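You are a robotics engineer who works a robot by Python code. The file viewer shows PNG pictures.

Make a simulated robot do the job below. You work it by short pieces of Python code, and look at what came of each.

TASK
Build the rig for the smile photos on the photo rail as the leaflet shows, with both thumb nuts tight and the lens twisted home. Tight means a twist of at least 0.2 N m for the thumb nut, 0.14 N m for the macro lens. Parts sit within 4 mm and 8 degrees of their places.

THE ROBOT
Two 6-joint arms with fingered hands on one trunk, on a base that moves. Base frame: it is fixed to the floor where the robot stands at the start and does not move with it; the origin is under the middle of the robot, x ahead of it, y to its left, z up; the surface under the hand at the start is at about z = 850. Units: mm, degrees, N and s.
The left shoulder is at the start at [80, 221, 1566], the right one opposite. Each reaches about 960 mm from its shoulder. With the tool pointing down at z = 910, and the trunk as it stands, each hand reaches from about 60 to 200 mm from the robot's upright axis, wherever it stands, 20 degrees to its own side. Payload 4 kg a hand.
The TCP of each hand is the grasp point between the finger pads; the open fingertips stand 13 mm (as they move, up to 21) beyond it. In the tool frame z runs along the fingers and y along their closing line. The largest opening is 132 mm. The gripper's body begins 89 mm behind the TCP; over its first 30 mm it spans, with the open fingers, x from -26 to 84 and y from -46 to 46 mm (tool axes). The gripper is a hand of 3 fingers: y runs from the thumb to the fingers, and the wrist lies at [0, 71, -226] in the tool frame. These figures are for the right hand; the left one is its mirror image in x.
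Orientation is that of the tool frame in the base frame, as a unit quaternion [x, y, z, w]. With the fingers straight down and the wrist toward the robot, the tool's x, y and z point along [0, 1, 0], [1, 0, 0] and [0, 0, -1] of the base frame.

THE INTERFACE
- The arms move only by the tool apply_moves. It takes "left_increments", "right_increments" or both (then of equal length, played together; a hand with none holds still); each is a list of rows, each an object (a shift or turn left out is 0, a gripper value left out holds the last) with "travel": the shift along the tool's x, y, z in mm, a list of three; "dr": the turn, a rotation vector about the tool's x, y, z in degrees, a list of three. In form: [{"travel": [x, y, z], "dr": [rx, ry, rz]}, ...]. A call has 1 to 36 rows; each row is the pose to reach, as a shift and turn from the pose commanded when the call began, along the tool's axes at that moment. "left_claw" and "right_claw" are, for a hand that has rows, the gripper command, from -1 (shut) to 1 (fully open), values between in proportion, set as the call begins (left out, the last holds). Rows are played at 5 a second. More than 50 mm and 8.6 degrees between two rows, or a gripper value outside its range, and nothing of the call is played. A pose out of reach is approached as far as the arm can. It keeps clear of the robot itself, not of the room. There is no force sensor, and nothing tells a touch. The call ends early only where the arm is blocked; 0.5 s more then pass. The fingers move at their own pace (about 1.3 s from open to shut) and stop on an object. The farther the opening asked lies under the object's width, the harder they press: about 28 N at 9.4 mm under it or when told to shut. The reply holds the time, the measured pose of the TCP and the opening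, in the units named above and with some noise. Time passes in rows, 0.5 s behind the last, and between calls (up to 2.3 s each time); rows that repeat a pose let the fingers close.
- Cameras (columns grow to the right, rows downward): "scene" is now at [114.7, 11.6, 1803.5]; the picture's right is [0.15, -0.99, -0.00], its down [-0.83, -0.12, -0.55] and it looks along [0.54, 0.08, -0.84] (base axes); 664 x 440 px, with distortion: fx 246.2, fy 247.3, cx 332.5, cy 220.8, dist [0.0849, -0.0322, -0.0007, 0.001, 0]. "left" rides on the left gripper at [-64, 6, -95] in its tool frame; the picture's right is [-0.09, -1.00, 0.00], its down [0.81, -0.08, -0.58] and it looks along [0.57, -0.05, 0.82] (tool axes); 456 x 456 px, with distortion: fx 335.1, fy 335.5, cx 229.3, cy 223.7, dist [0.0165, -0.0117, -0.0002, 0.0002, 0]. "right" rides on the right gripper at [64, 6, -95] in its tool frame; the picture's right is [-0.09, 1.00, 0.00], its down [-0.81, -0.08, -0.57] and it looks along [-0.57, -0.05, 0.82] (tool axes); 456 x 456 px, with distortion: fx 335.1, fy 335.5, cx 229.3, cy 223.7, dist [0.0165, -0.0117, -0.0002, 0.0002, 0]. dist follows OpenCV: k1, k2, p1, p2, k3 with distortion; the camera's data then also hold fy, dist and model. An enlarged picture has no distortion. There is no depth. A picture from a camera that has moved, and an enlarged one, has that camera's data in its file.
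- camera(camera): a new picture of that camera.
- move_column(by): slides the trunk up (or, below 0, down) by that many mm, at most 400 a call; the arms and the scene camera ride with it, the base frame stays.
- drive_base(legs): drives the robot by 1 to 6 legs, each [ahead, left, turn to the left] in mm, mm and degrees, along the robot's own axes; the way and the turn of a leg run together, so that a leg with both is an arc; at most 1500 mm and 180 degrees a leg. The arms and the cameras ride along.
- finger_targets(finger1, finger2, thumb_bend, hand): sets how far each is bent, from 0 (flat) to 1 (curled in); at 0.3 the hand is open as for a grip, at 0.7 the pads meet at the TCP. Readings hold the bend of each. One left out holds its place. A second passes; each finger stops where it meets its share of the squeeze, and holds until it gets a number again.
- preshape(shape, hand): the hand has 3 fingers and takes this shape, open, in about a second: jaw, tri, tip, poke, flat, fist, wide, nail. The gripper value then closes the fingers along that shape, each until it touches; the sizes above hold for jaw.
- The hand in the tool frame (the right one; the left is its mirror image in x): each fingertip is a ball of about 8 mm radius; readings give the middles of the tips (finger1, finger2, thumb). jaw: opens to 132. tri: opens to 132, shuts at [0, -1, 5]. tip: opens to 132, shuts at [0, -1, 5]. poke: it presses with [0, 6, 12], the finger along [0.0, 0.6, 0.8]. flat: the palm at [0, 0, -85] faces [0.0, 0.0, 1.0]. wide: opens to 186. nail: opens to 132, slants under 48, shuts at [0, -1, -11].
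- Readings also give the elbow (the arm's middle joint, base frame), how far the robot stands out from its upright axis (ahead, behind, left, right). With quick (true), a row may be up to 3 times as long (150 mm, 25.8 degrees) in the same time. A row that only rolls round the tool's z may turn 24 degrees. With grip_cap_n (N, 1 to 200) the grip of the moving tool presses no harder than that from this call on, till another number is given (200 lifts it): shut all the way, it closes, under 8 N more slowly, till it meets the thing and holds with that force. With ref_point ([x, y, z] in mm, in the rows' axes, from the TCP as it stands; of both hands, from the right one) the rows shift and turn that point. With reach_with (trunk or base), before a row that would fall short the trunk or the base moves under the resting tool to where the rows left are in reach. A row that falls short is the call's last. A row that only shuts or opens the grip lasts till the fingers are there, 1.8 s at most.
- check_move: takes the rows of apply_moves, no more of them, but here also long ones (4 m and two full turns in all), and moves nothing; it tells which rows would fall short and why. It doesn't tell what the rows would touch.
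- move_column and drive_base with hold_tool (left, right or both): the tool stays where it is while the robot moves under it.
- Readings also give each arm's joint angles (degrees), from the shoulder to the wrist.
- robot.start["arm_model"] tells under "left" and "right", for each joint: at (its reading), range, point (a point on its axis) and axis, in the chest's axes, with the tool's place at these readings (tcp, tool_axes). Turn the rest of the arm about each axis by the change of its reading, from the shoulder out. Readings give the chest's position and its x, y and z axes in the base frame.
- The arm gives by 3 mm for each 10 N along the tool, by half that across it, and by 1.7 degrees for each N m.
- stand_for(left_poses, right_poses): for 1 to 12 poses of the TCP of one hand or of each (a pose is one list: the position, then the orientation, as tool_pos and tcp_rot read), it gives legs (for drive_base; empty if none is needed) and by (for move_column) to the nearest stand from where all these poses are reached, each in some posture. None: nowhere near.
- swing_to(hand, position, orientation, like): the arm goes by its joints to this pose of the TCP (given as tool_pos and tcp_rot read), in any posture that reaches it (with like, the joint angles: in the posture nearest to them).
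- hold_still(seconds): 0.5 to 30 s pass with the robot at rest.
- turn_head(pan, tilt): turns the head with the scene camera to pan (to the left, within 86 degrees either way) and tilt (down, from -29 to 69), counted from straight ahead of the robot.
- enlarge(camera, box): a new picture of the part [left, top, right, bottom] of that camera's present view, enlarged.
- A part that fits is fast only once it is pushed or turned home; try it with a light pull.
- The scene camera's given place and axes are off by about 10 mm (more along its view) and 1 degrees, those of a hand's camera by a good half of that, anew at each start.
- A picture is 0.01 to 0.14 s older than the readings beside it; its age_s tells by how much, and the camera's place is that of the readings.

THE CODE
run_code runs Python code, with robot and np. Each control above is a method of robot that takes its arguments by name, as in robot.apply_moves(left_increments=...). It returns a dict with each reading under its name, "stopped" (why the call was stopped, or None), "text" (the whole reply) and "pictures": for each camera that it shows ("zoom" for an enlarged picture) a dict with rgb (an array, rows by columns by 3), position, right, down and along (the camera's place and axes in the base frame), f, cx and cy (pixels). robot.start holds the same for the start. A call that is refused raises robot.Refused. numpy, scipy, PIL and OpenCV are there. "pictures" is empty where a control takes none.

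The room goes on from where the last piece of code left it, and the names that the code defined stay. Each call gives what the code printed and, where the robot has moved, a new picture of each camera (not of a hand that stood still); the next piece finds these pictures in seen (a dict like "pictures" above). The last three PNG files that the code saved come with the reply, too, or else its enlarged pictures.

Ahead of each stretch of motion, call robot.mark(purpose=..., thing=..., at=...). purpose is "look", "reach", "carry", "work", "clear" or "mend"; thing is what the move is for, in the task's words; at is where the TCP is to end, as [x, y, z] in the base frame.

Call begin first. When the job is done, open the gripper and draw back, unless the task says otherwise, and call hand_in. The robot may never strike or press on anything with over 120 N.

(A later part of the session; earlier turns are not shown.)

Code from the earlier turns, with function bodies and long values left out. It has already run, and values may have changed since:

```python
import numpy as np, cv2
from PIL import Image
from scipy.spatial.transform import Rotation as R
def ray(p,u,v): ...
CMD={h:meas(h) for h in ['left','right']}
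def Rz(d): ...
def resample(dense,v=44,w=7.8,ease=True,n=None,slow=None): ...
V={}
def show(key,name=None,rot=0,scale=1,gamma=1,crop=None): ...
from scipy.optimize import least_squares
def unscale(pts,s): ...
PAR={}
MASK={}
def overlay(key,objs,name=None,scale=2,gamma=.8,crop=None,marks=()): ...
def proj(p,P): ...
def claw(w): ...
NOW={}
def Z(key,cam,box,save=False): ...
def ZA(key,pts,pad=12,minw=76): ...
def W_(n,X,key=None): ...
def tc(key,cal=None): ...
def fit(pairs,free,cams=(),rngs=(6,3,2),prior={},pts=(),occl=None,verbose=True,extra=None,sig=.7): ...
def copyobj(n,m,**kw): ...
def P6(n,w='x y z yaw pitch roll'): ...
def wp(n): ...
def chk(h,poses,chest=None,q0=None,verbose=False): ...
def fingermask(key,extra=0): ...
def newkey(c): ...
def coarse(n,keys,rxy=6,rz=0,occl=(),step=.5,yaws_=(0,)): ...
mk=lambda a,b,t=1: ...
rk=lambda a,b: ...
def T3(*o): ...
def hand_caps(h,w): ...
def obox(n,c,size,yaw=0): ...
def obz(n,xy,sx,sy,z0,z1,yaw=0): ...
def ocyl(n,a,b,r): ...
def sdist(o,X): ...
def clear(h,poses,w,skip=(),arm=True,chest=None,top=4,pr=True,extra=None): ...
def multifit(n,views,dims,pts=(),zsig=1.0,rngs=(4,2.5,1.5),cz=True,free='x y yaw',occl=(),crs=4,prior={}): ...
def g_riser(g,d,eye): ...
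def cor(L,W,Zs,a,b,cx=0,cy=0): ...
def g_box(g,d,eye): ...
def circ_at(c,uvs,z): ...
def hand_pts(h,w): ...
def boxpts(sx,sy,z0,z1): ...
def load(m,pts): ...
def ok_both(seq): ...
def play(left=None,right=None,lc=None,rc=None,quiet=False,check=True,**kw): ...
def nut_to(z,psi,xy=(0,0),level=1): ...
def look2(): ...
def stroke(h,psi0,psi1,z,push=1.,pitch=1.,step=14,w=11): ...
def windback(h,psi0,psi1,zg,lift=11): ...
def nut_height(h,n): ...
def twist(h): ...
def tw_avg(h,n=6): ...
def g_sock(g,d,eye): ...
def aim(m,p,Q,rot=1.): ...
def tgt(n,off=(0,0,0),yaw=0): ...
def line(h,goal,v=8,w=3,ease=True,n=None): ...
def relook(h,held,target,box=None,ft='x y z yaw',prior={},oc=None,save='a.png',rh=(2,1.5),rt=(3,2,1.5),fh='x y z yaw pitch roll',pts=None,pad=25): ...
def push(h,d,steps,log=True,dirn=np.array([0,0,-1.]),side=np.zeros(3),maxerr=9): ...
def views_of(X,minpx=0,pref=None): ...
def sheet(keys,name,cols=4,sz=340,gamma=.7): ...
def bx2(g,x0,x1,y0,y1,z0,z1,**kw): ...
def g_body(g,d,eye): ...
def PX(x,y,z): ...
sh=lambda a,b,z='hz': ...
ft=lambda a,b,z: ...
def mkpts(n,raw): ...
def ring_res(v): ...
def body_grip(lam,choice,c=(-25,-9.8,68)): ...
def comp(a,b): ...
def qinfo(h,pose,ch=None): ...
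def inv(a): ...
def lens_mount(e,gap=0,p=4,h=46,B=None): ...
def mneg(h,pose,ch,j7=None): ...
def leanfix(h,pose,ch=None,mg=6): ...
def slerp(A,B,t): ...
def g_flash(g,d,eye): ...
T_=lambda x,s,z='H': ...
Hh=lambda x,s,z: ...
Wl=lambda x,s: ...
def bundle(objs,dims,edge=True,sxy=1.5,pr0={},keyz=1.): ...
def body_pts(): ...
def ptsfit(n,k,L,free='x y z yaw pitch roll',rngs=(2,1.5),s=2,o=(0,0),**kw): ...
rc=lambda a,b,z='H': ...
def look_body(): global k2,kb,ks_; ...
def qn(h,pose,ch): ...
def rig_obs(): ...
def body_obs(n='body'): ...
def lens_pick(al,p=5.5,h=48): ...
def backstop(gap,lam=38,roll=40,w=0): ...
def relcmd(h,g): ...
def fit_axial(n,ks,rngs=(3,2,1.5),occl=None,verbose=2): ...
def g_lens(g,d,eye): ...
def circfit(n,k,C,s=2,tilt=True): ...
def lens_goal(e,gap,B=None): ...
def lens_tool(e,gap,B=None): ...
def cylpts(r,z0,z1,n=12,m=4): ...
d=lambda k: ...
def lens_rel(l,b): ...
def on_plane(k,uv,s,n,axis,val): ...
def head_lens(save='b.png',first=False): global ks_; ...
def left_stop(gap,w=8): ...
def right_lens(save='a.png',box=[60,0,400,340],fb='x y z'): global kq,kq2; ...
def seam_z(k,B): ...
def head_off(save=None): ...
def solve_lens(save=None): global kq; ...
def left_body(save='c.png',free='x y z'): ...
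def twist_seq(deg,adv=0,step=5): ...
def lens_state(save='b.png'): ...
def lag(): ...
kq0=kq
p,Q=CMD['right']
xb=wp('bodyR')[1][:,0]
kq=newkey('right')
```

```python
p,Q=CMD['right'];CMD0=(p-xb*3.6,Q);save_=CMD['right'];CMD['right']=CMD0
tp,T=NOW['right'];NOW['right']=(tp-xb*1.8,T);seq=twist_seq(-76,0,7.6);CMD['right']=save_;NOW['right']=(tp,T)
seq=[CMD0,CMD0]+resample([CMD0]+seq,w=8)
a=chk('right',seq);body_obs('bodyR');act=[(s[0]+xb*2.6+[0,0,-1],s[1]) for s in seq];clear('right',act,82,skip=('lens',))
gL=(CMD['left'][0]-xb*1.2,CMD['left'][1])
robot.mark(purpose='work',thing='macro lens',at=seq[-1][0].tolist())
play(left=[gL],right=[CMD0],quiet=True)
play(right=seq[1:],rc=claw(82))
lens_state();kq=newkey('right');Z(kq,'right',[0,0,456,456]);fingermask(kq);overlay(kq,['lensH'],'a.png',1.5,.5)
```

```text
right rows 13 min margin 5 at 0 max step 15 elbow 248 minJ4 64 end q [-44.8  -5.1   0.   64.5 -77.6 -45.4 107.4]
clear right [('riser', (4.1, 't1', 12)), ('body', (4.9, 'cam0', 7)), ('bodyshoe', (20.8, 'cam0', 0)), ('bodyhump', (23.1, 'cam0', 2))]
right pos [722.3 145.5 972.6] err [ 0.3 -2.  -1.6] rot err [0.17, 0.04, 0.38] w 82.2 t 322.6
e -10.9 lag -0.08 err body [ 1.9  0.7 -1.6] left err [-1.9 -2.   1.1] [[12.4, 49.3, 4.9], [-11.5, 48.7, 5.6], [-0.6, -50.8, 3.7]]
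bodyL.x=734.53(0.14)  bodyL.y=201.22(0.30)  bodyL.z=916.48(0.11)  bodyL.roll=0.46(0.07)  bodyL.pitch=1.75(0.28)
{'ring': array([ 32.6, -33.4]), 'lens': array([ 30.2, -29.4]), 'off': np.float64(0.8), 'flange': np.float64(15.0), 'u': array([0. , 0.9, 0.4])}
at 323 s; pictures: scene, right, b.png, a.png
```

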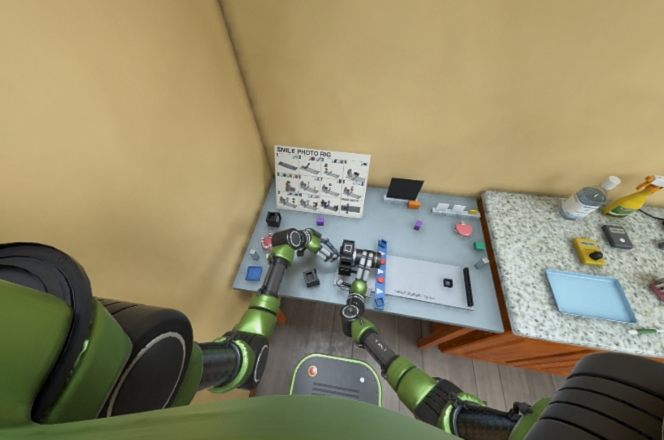

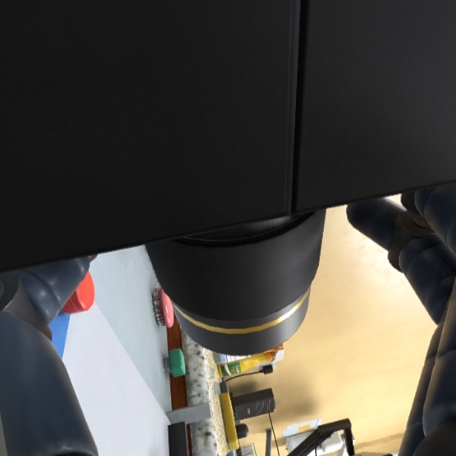

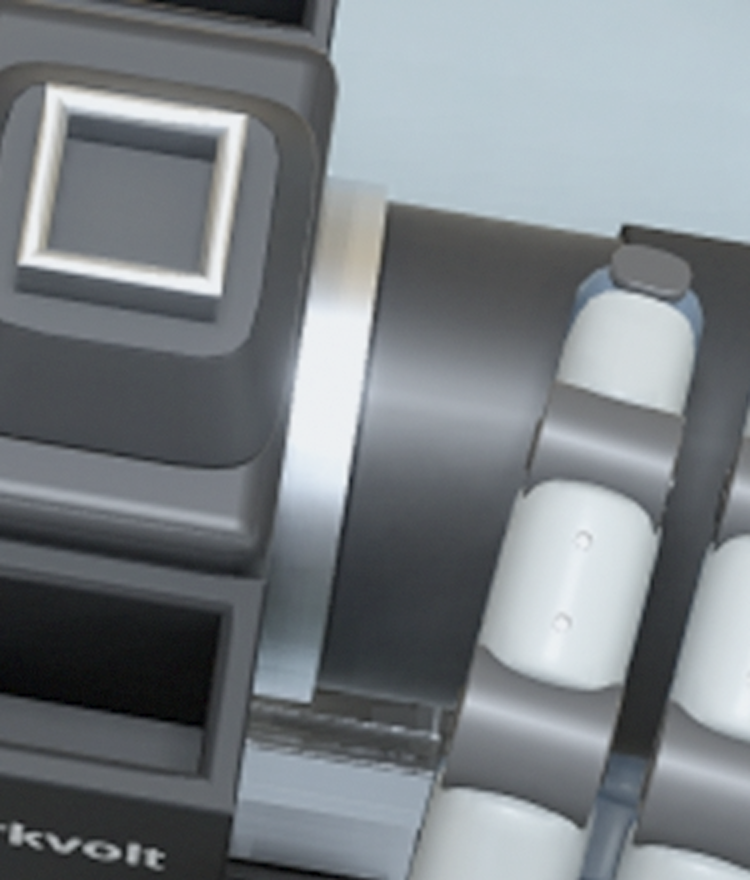

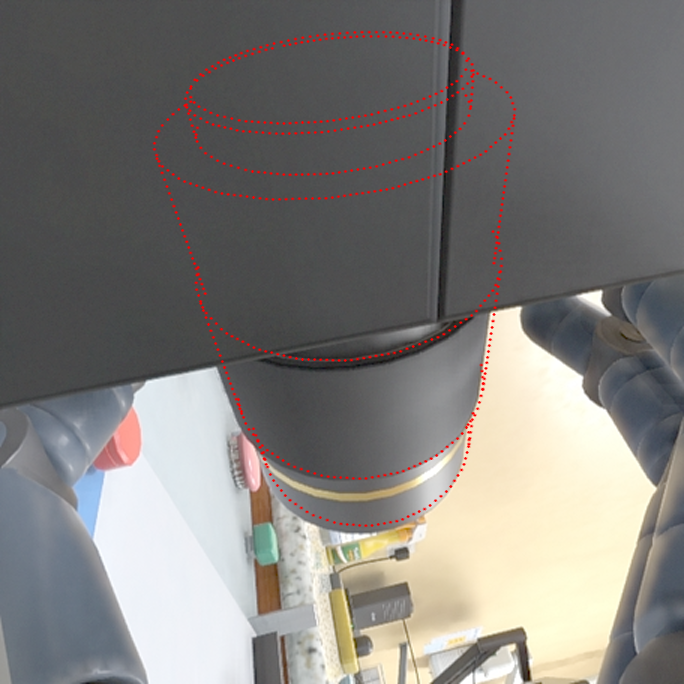

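```python
p,Q=CMD['right'];g=(p+xb*1.5+[0,0,-.5],Q)
play(right=[g]*3,rc=claw(50),quiet=True);lens_state(None)
def body_head(k=None):
    k=newkey('scene');ZA(k,[W_('body',[0,0,55])],pad=14,minw=60);MASK[k]=[]
    copyobj('body','bodyT') if 'bodyT0' not in globals() else None
    fit([('bodyT',k)],P6('bodyT','x y yaw roll pitch'),rngs=(3,2,1.5),verbose=2);return k
body_head();bodyT0=1;l0=lag();r0=PAR['bodyL.roll']
for i in range(4):
    play(right=twist_seq(6,0,3),quiet=True);lens_state(None);k=body_head()
    if lag()-l0>.55 or abs(PAR['bodyL.roll']-r0)>1.2: break
overlay(k,['bodyT'],'b.png',1.5,.6)
```

```text
e -10.9 lag -0.06 err body [ 2.5  0.6 -2.4] left err [-1.9 -1.9  2.5] [[11.9, 36.2, 5.3], [-11.4, 36.1, 6.0], [0.6, -38.4, 3.3]]
bodyL.x=733.79(0.13)  bodyL.y=200.66(0.31)  bodyL.z=917.10(0.12)  bodyL.roll=0.37(0.08)  bodyL.pitch=2.14(0.29)
{'ring': array([ 32.4, -33.7]), 'lens': array([ 29.9, -30.1]), 'off': np.float64(0.5), 'flange': np.float64(14.6), 'u': array([0. , 0.9, 0.4])}
bodyT.x=732.91(0.10)  bodyT.y=199.60(0.09)  bodyT.yaw=-103.12(0.07)  bodyT.roll=0.19(0.07)  bodyT.pitch=-0.92(0.07)
e -5.2 lag 0.21 err body [ 1.5  1.1 -1.1] left err [-2.1 -2.1  2.3] [[11.4, 35.1, 5.6], [-12.1, 35.2, 4.9], [0.7, -39.3, 4.1]]
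bodyL.x=734.13(0.13)  bodyL.y=201.07(0.31)  bodyL.z=916.93(0.13)  bodyL.roll=0.45(0.08)  bodyL.pitch=2.09(0.30)
{'ring': array([ 32.4, -33.7]), 'lens': array([ 29.8, -31.1]), 'off': np.float64(0.02), 'flange': np.float64(14.3), 'u': array([0. , 0.9, 0.4])}
bodyT.x=733.01(0.11)  bodyT.y=200.21(0.09)  bodyT.yaw=-103.31(0.07)  bodyT.roll=0.10(0.07)  bodyT.pitch=-0.85(0.07)
e 0.6 lag 0.42 err body [ 1.5  0.7 -0.9] left err [-1.7 -2.2  2.3] [[11.4, 35.1, 5.6], [-12.1, 35.2, 4.9], [0.7, -39.3, 4.1]]
bodyL.x=733.70(0.13)  bodyL.y=200.94(0.29)  bodyL.z=917.06(0.12)  bodyL.roll=0.02(0.07)  bodyL.pitch=2.25(0.27)
{'ring': array([ 32.5, -33.4]), 'lens': array([ 30.2, -33.9]), 'off': np.float64(-1.42), 'flange': np.float64(14.35), 'u': array([0. , 0.9, 0.4])}
bodyT.x=732.91(0.11)  bodyT.y=199.85(0.09)  bodyT.yaw=-102.98(0.07)  bodyT.roll=-0.23(0.07)  bodyT.pitch=-0.99(0.07)
e 6.4 lag 0.64 err body [1.9 1.9 0. ] left err [-1.6 -1.4  2.5] [[11.4, 35.1, 5.6], [-12.1, 35.2, 4.9], [0.7, -39.3, 4.1]]
bodyL.x=734.20(0.13)  bodyL.y=202.35(0.33)  bodyL.z=915.85(0.17)  bodyL.roll=-0.58(0.09)  bodyL.pitch=2.44(0.35)
{'ring': array([ 33.6, -32.5]), 'lens': array([ 31.1, -27.8]), 'off': np.float64(1.1), 'flange': np.float64(14.25), 'u': array([0. , 0.9, 0.4])}
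bodyT.x=734.02(0.14)  bodyT.y=199.71(0.09)  bodyT.yaw=-103.00(0.07)  bodyT.roll=0.90(0.10)  bodyT.pitch=-0.95(0.07)
at 327 s; pictures: scene, right, b.png
```

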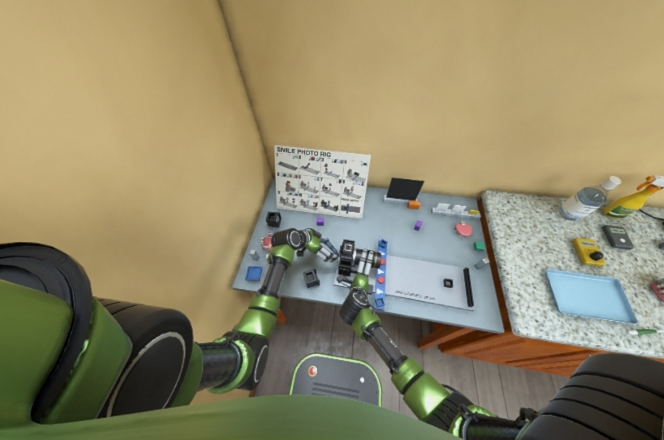

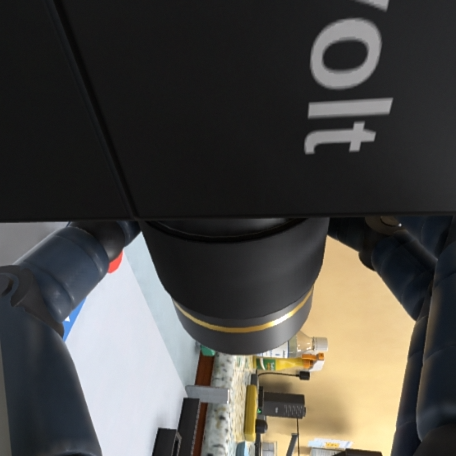

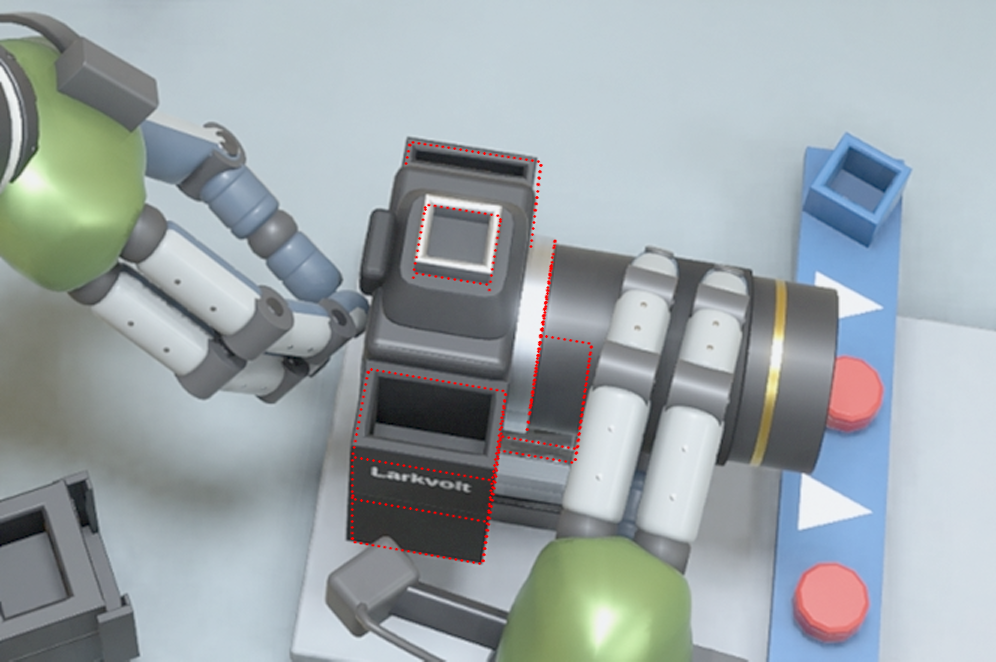

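```python
l1=lag();robot.mark(purpose='clear',thing='macro lens',at=CMD['right'][0].tolist())
play(right=[CMD['right']]*2,rc=claw(84),quiet=True);lens_state(None);print('spring back',l1-lag())
ks_=newkey('scene');ZA(ks_,[W_('body',[0,0,55])],pad=14,minw=60);copyobj('body','bodyT');coarse('bodyT',[ks_],3,0);fit([('bodyT',ks_)],P6('bodyT','x y yaw roll pitch'),rngs=(2,1.5),verbose=2);overlay(ks_,['bodyT'],'b.png',1.5,.6)
```

```text
e 6.8 lag 0.15 err body [ 1.3 -0.6 -1. ] left err [-2.6 -1.2  1.5] [[11.9, 50.2, 5.2], [-11.8, 50.0, 5.1], [0.5, -50.5, 3.7]]
bodyL.x=734.95(0.12)  bodyL.y=202.18(0.28)  bodyL.z=915.67(0.11)  bodyL.roll=0.20(0.07)  bodyL.pitch=3.15(0.24)
{'ring': array([ 31.9, -34.1]), 'lens': array([ 29.4, -29.1]), 'off': np.float64(1.27), 'flange': np.float64(15.35), 'u': array([0. , 0.9, 0.4])}
spring back 0.49258233864389545
bodyT.x=732.58(0.12)  bodyT.y=199.43(0.15)  bodyT.yaw=-102.52(0.11)  bodyT.roll=0.14(0.08)  bodyT.pitch=-0.51(0.10)
at 328 s; pictures: scene, right, b.png
```

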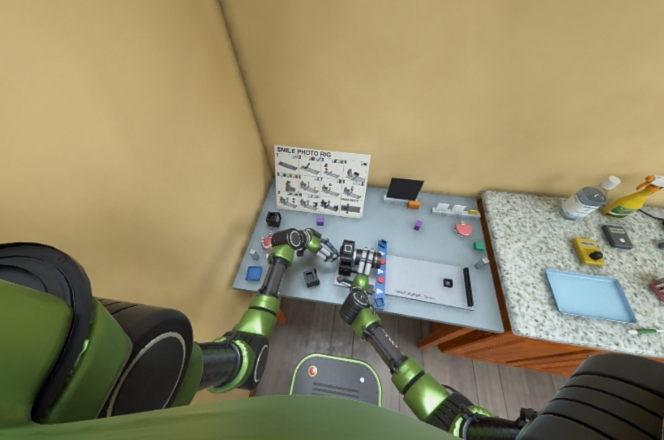

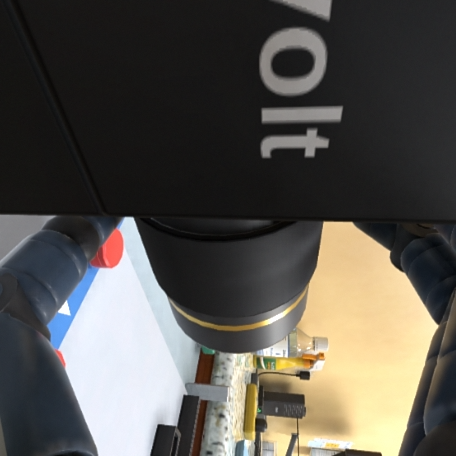

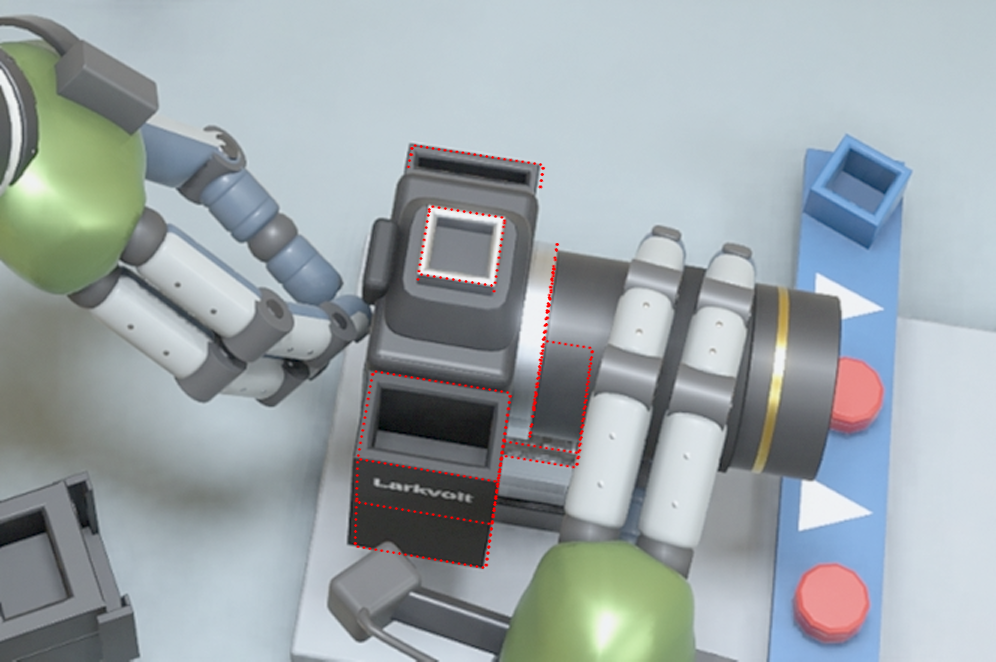

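```python
robot.mark(purpose='work',thing='macro lens',at=CMD['right'][0].tolist())
play(right=[CMD['right']]*2,rc=claw(50),quiet=True);lens_state(None);l0=lag()
for i in range(2):
    play(right=twist_seq(5,0,2.5),quiet=True);lens_state(None)
    if lag()>.75 or PAR['bodyL.roll']<-2: break
ks_=newkey('scene');ZA(ks_,[W_('body',[0,0,55])],pad=14,minw=60);overlay(ks_,['bodyT'],'b.png',1.5,.6)
```

```text
e 6.8 lag 0.13 err body [ 2.5  0.1 -1.5] left err [-2.5 -2.4  1.2] [[12.1, 34.7, 5.1], [-12.0, 34.8, 4.7], [0.1, -38.3, 2.9]]
bodyL.x=733.78(0.13)  bodyL.y=201.41(0.30)  bodyL.z=915.89(0.12)  bodyL.roll=0.23(0.08)  bodyL.pitch=1.90(0.28)
{'ring': array([ 32.2, -33.9]), 'lens': array([ 29.6, -28. ]), 'off': np.float64(1.65), 'flange': np.float64(14.1), 'u': array([0. , 0.9, 0.4])}
e 11.3 lag 0.68 err body [3.3 2.6 0.6] left err [-3.4 -0.5  1.5] [[12.1, 34.7, 5.1], [-12.0, 34.8, 4.7], [0.2, -39.9, 2.7]]
bodyL.x=733.85(0.16)  bodyL.y=198.03(0.54)  bodyL.z=915.79(0.29)  bodyL.roll=0.16(0.12)  bodyL.pitch=0.53(0.56)
{'ring': array([ 35., -31.]), 'lens': array([ 32.5, -34.1]), 'off': np.float64(-2.87), 'flange': np.float64(13.9), 'u': array([0. , 0.9, 0.4])}
e 15.4 lag 1.65 err body [3.3 4.1 0.8] left err [-3.3 -0.5  1.2] [[12.1, 34.7, 5.1], [-12.3, 35.1, 4.5], [-0.3, -40.3, 3.9]]
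bodyL.x=734.30(0.15)  bodyL.y=195.40(0.47)  bodyL.z=916.98(0.31)  bodyL.roll=-0.00(0.11)  bodyL.pitch=-2.53(0.54)
{'ring': array([ 34.5, -32.9]), 'lens': array([ 34. , -34.6]), 'off': np.float64(-1.1), 'flange': np.float64(14.3), 'u': array([0. , 0.9, 0.4])}
at 332 s; pictures: scene, right, b.png
```

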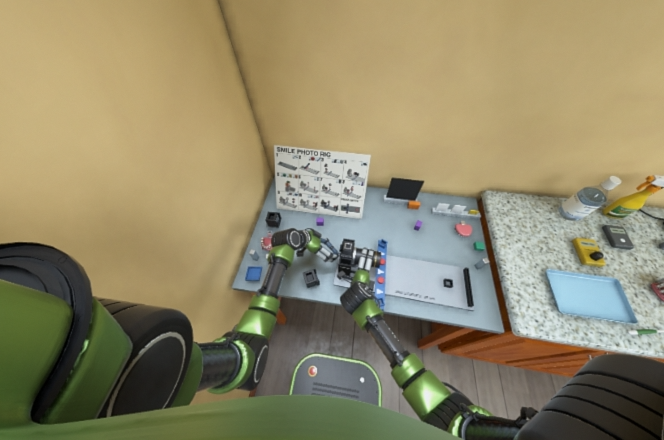

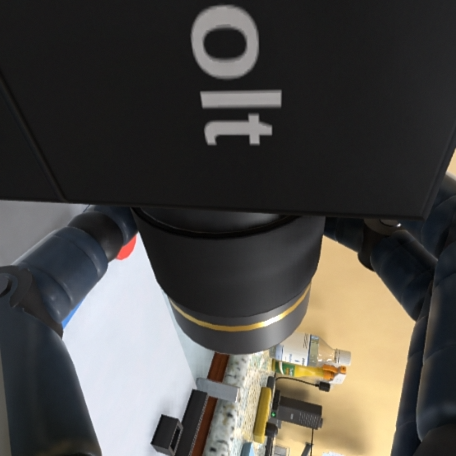

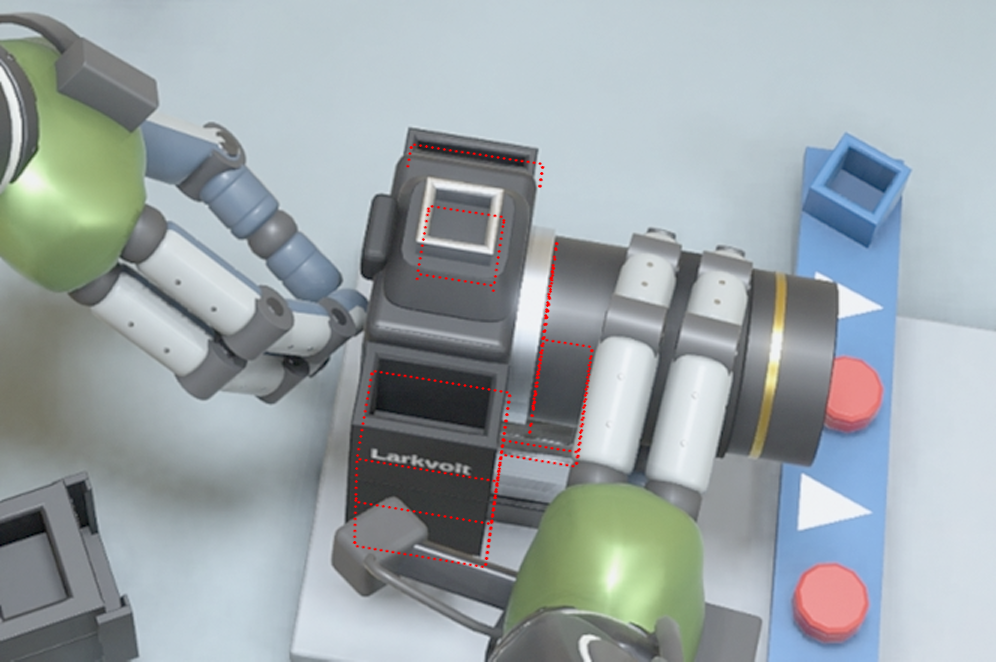

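```python
play(right=twist_seq(-5,0,2),quiet=True);print('lag',lag())
robot.mark(purpose='clear',thing='macro lens',at=CMD['right'][0].tolist())
play(right=[CMD['right']]*2,rc=claw(86),quiet=True);print('lag',lag())
ks_=newkey('scene');ZA(ks_,[W_('body',[0,0,55])],pad=14,minw=60);coarse('bodyT',[ks_],2,0);fit([('bodyT',ks_)],P6('bodyT','x y yaw roll pitch'),rngs=(2,1.5),verbose=2);overlay(ks_,['bodyT'],'b.png',1.5,.6)
kb=newkey('left');Z(kb,'left',[130,0,330,200]);show(kb,'c.png',0,1.5,.6)
```

```text
lag 0.7223365666601952
lag 0.0048776817966725075
bodyT.x=732.82(0.13)  bodyT.y=199.40(0.09)  bodyT.yaw=-103.65(0.07)  bodyT.roll=0.22(0.08)  bodyT.pitch=-0.53(0.07)
at 336 s; pictures: scene, right, b.png, c.png
```

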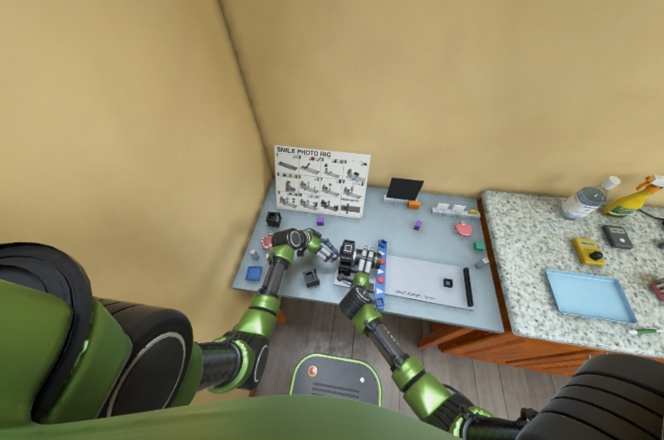

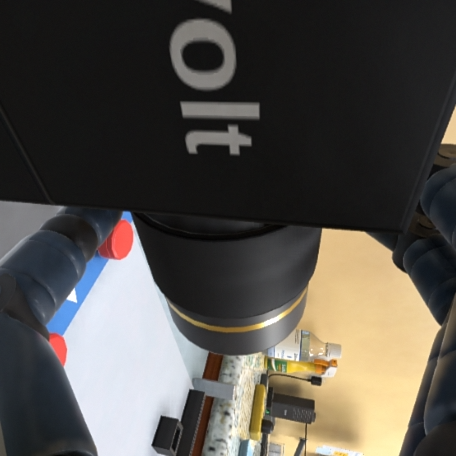

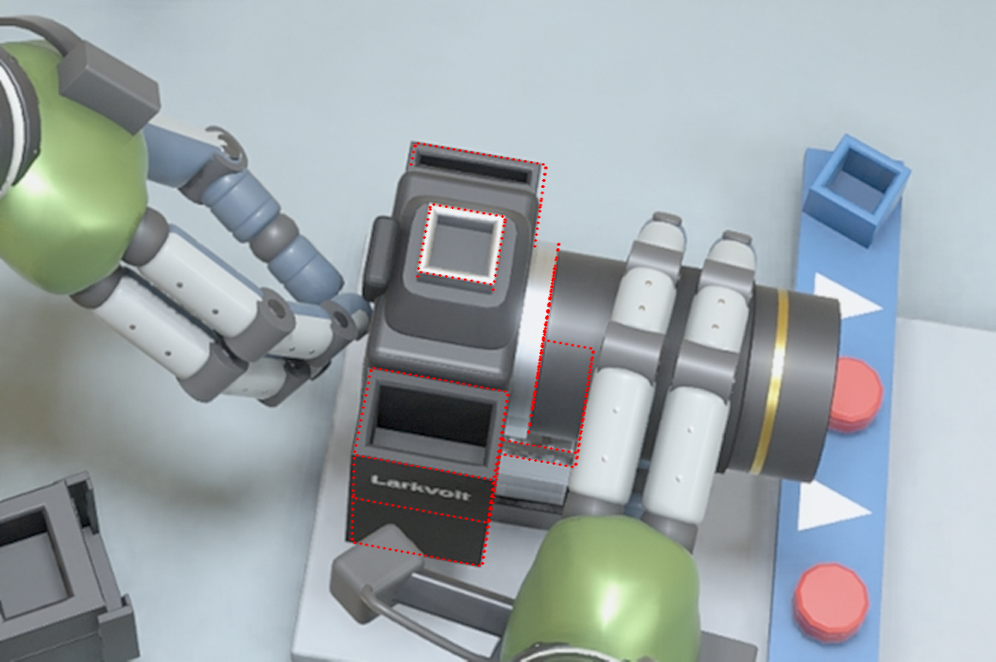

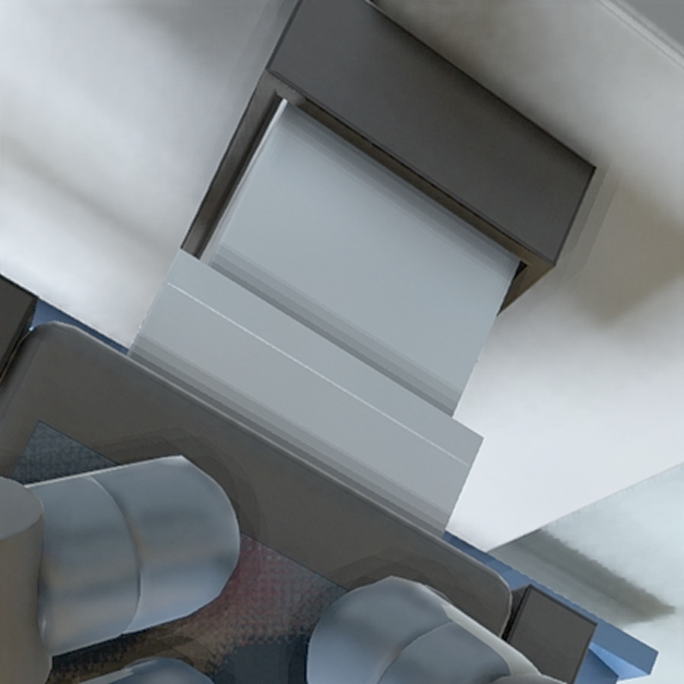

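```python
copyobj('bodyT','body');PAR['body.roll']=0;PAR['body.pitch']=0;PAR['body.y']+=.4;body_obs()
for nm,X in(('green',[815,-350,865]),('yellow',[976,-383,885]),('ujaw',[895,-322,865])):
    print(nm,[(v[0],v[1]) for v in views_of(X,1.2)][:10])
show('r27g','a.png',0,2,.8);show('l28g','b.png',0,2,.8);show('s42g','c.png',0,2,.8)
```

```text
green [(np.float64(6.21), 'r27g'), (np.float64(5.38), 'l28g'), (np.float64(2.49), 'l27g'), (np.float64(1.73), 's42g'), (np.float64(1.73), 's42c'), (np.float64(1.61), 'l27j'), (np.float64(1.57), 'r1'), (np.float64(1.48), 'r15w'), (np.float64(1.44), 's26'), (np.float64(1.42), 'l26')]
yellow [(np.float64(2.02), 'r27c'), (np.float64(1.6), 'l27j'), (np.float64(1.59), 's42c'), (np.float64(1.38), 's27'), (np.float64(1.38), 'r1'), (np.float64(1.27), 'r15w'), (np.float64(1.22), 's20b')]
ujaw [(np.float64(4.84), 'r27j'), (np.float64(4.56), 'l29j'), (np.float64(4.09), 'l28j'), (np.float64(2.26), 'r27c'), (np.float64(1.67), 'l27j'), (np.float64(1.65), 's42g'), (np.float64(1.64), 's42c'), (np.float64(1.47), 'l26'), (np.float64(1.46), 'r1'), (np.float64(1.42), 's27')]
at 336 s; pictures: a.png, b.png, c.png
```

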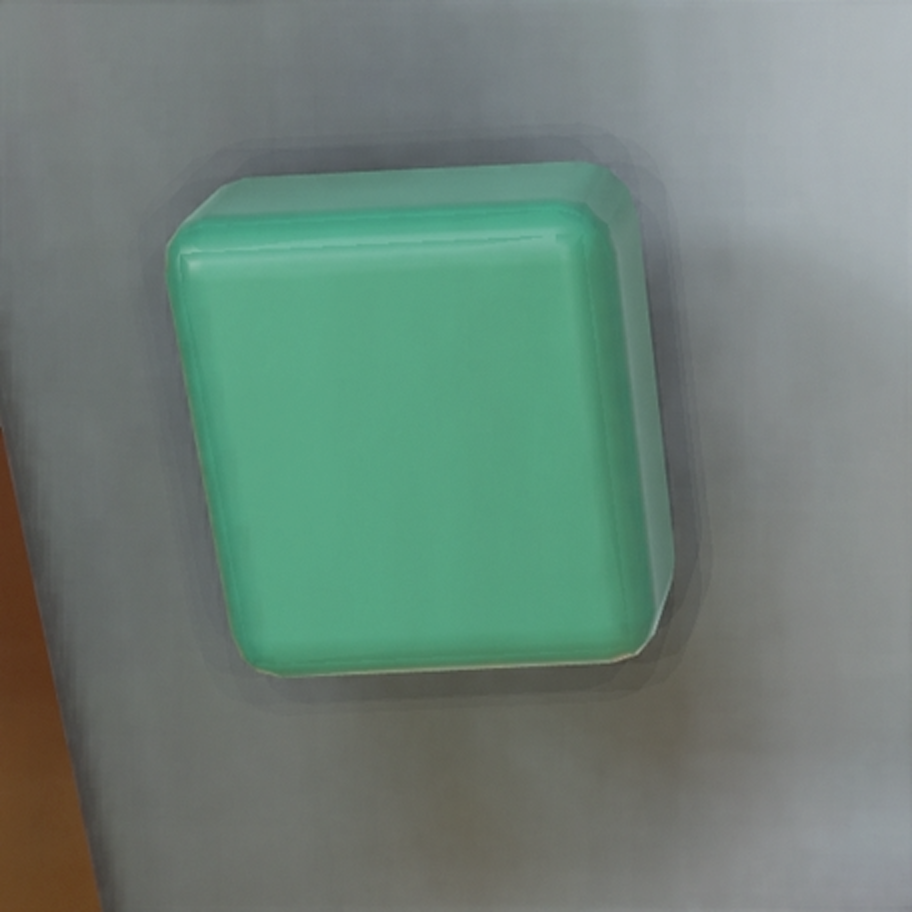

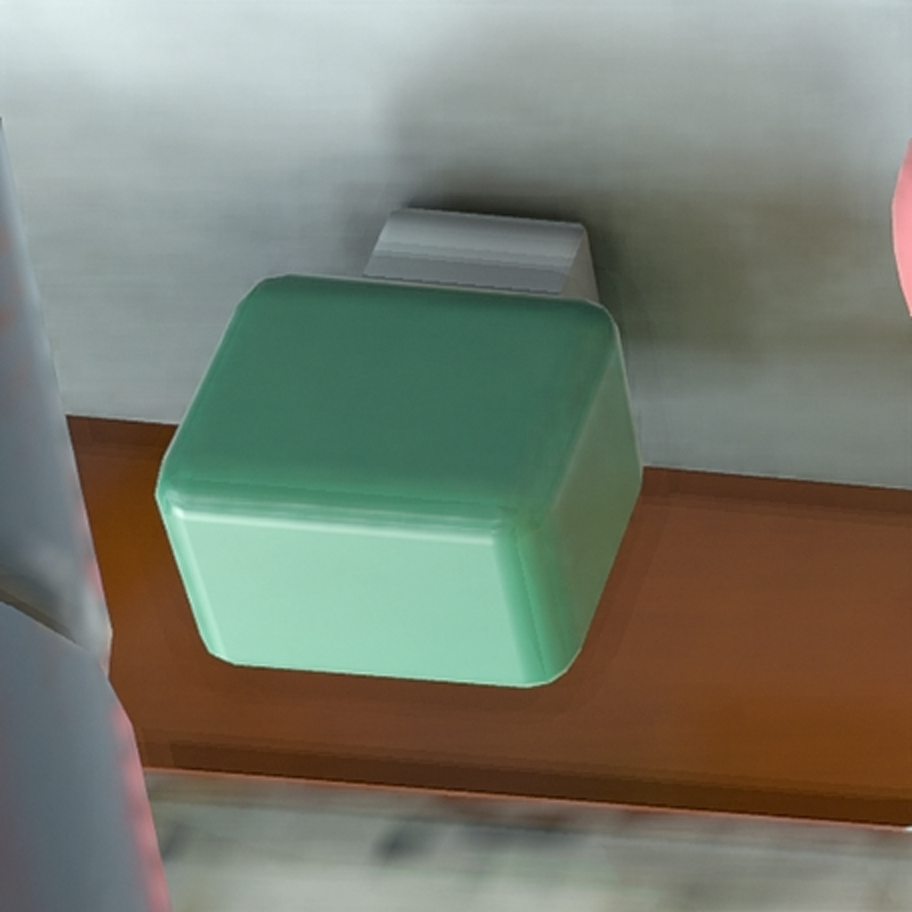

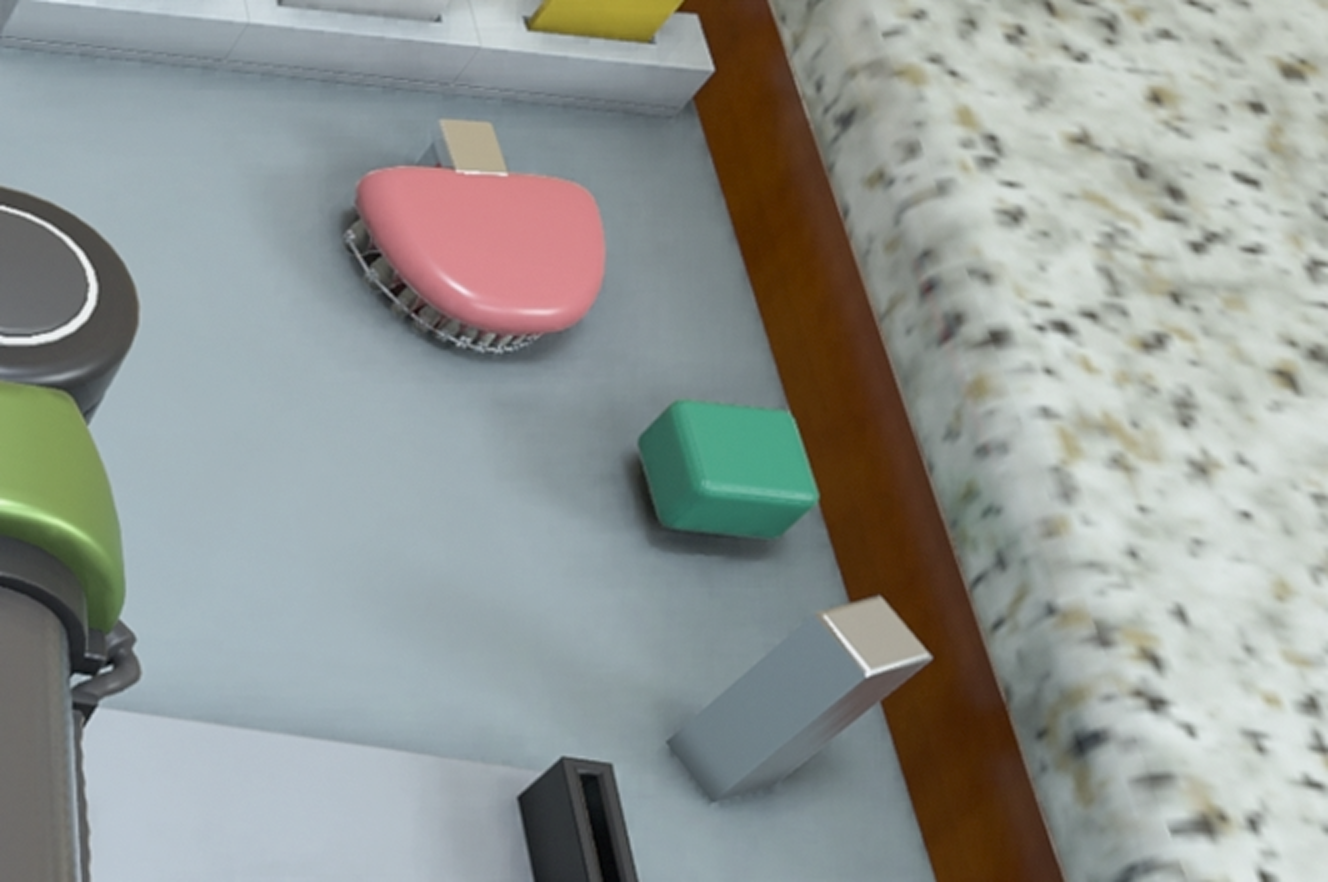

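```python
def sil_points(k,test,seed,n=60):
    a=V[k]['rgb'].astype(int);m=test(a).astype(np.uint8);m=cv2.morphologyEx(m,cv2.MORPH_CLOSE,np.ones((3,3),np.uint8));nl,lab=cv2.connectedComponents(m)
    u=np.round(proj(tc(k),np.array(seed,float))[0]).astype(int);m=(lab==lab[u[1],u[0]]).astype(np.uint8)
    c=max(cv2.findContours(cv2.resize(m,None,fx=4,fy=4,interpolation=cv2.INTER_NEAREST),cv2.RETR_EXTERNAL,cv2.CHAIN_APPROX_NONE)[0],key=len)[:,0]
    return unscale(c[np.linspace(0,len(c)-1,n).astype(int)],4)
def raydist_box(k,uvs,p,Q,hs):
    c=tc(k);D=np.array([ray(c,*uv)[1] for uv in uvs])@Q;o=Q.T@(c['position']-p);t0=-(D@o);lo=t0-60;hi=t0+60
    def f(t): q=np.abs(o+t[:,None]*D)-hs;return np.linalg.norm(np.maximum(q,0),axis=1)+np.minimum(q.max(1),0)
    for i in range(45): a=lo+(hi-lo)/3;b=hi-(hi-lo)/3;s=f(a)<f(b);hi=np.where(s,b,hi);lo=np.where(s,lo,a)
    return f(lo)
isgreen=lambda a:(a[...,1]-a[...,0]>18)&(a[...,1]>a[...,2]+3)
SP={k:sil_points(k,isgreen,[815,-350,878]) for k in['r27g','l28g','l27g','s42g']}
def res(v):
    L,W,H,r,z0,yaw=v[:6];out=[]
    for i,(k,uv) in enumerate(SP.items()):
        o=v[9+3*i:12+3*i];out+=[(raydist_box(k,uv,np.array([v[6],v[7],850.3+z0+H/2])+o,Rz(yaw),np.array([L,W,H])/2-r)-r)/.2,o/1.2]
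    return np.concatenate(out+[[v[8]]])
s=least_squares(res,np.r_[36,32,24,3,10,-5,815,-350,0,np.zeros(12)],loss='soft_l1');print(s.x.round(2),np.median(np.abs(s.fun)));GV=s.x
src=np.float32([[106,357],[717,669],[696,880],[97,553]]);Hm=cv2.getPerspectiveTransform(src,np.float32([[40,150],[40+533.5*2.4,150],[40+533.5*2.4,150+169.3*2.4],[40,150+169.3*2.4]])+np.float32([0,80]))
Image.fromarray(cv2.warpPerspective(np.ascontiguousarray(show('r41t',None,0,2,.8)),Hm,(1360,860),flags=cv2.INTER_CUBIC)).save('a.png')
```

```text
[  32.    31.7   19.4   -0.7   10.4  -10.3  809.5 -356.5   -0.    -3.8    2.1    1.6   -3.3    1.6    0.7   -2.5    0.8    0.3   -2.    -1.    -2.2] 0.8939845409589237
at 336 s; pictures: a.png
```

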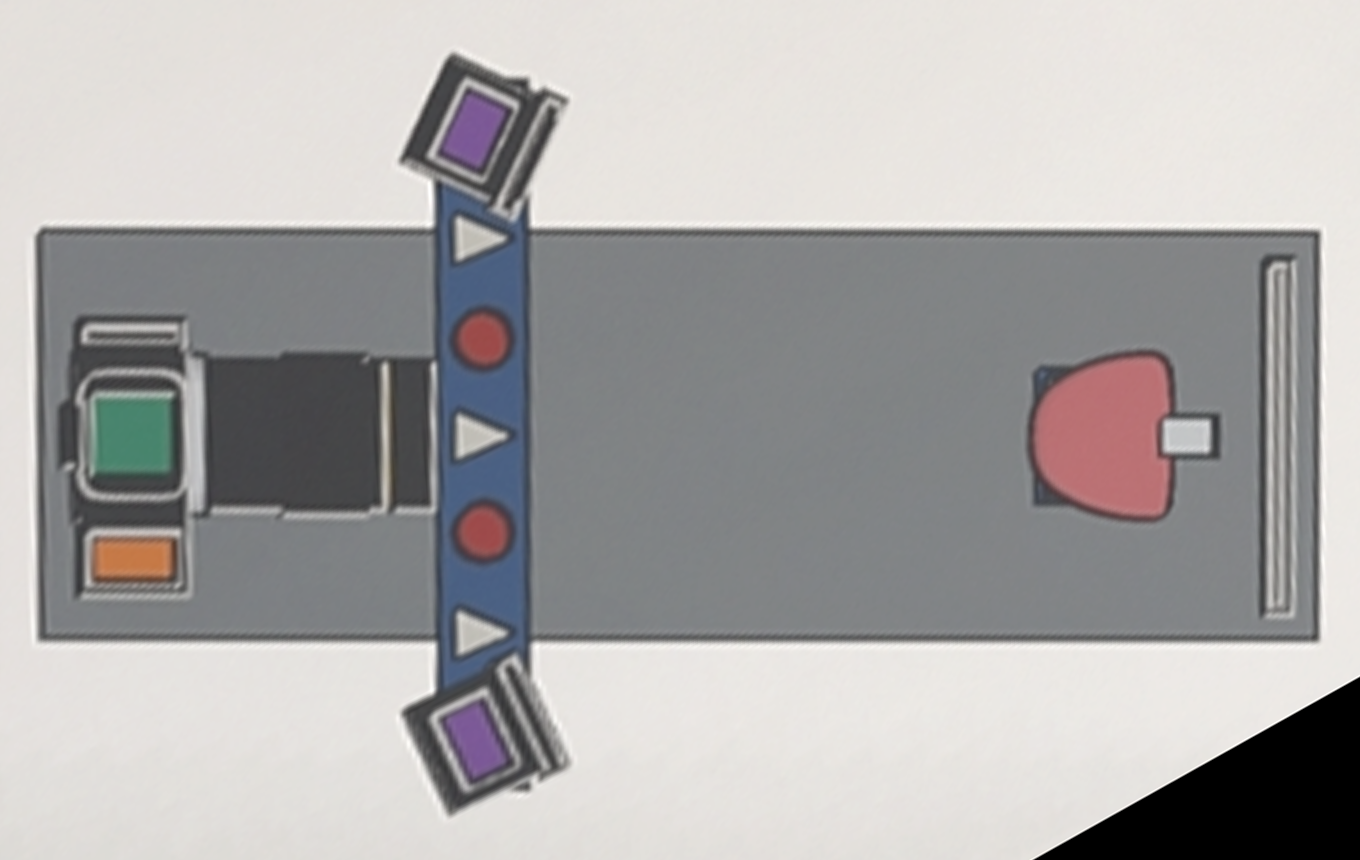

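```python
s=least_squares(res,np.r_[36,36,24,3,10,-10,806,-356,0,np.zeros(12)],bounds=([20,20,10,1.5,5]+[-1e4]*16,[50,50,40,6,16]+[1e4]*16),loss='soft_l1');print(s.x.round(2),np.median(np.abs(s.fun)));GV=s.x
show('r27c','a.png',0,2,.9);show('s42c','b.png',0,2,1.1);show('l30c','c.png',0,2,.9)
```

```text
[  36.    36.    24.     3.    10.   -10.4  805.7 -356.4    0.     1.2    0.8   -0.2   -0.4    0.2    0.2   -0.    -0.1   -0.    -0.1    0.3   -0.1] 8.273266991484569
at 336 s; pictures: a.png, b.png, c.png
```

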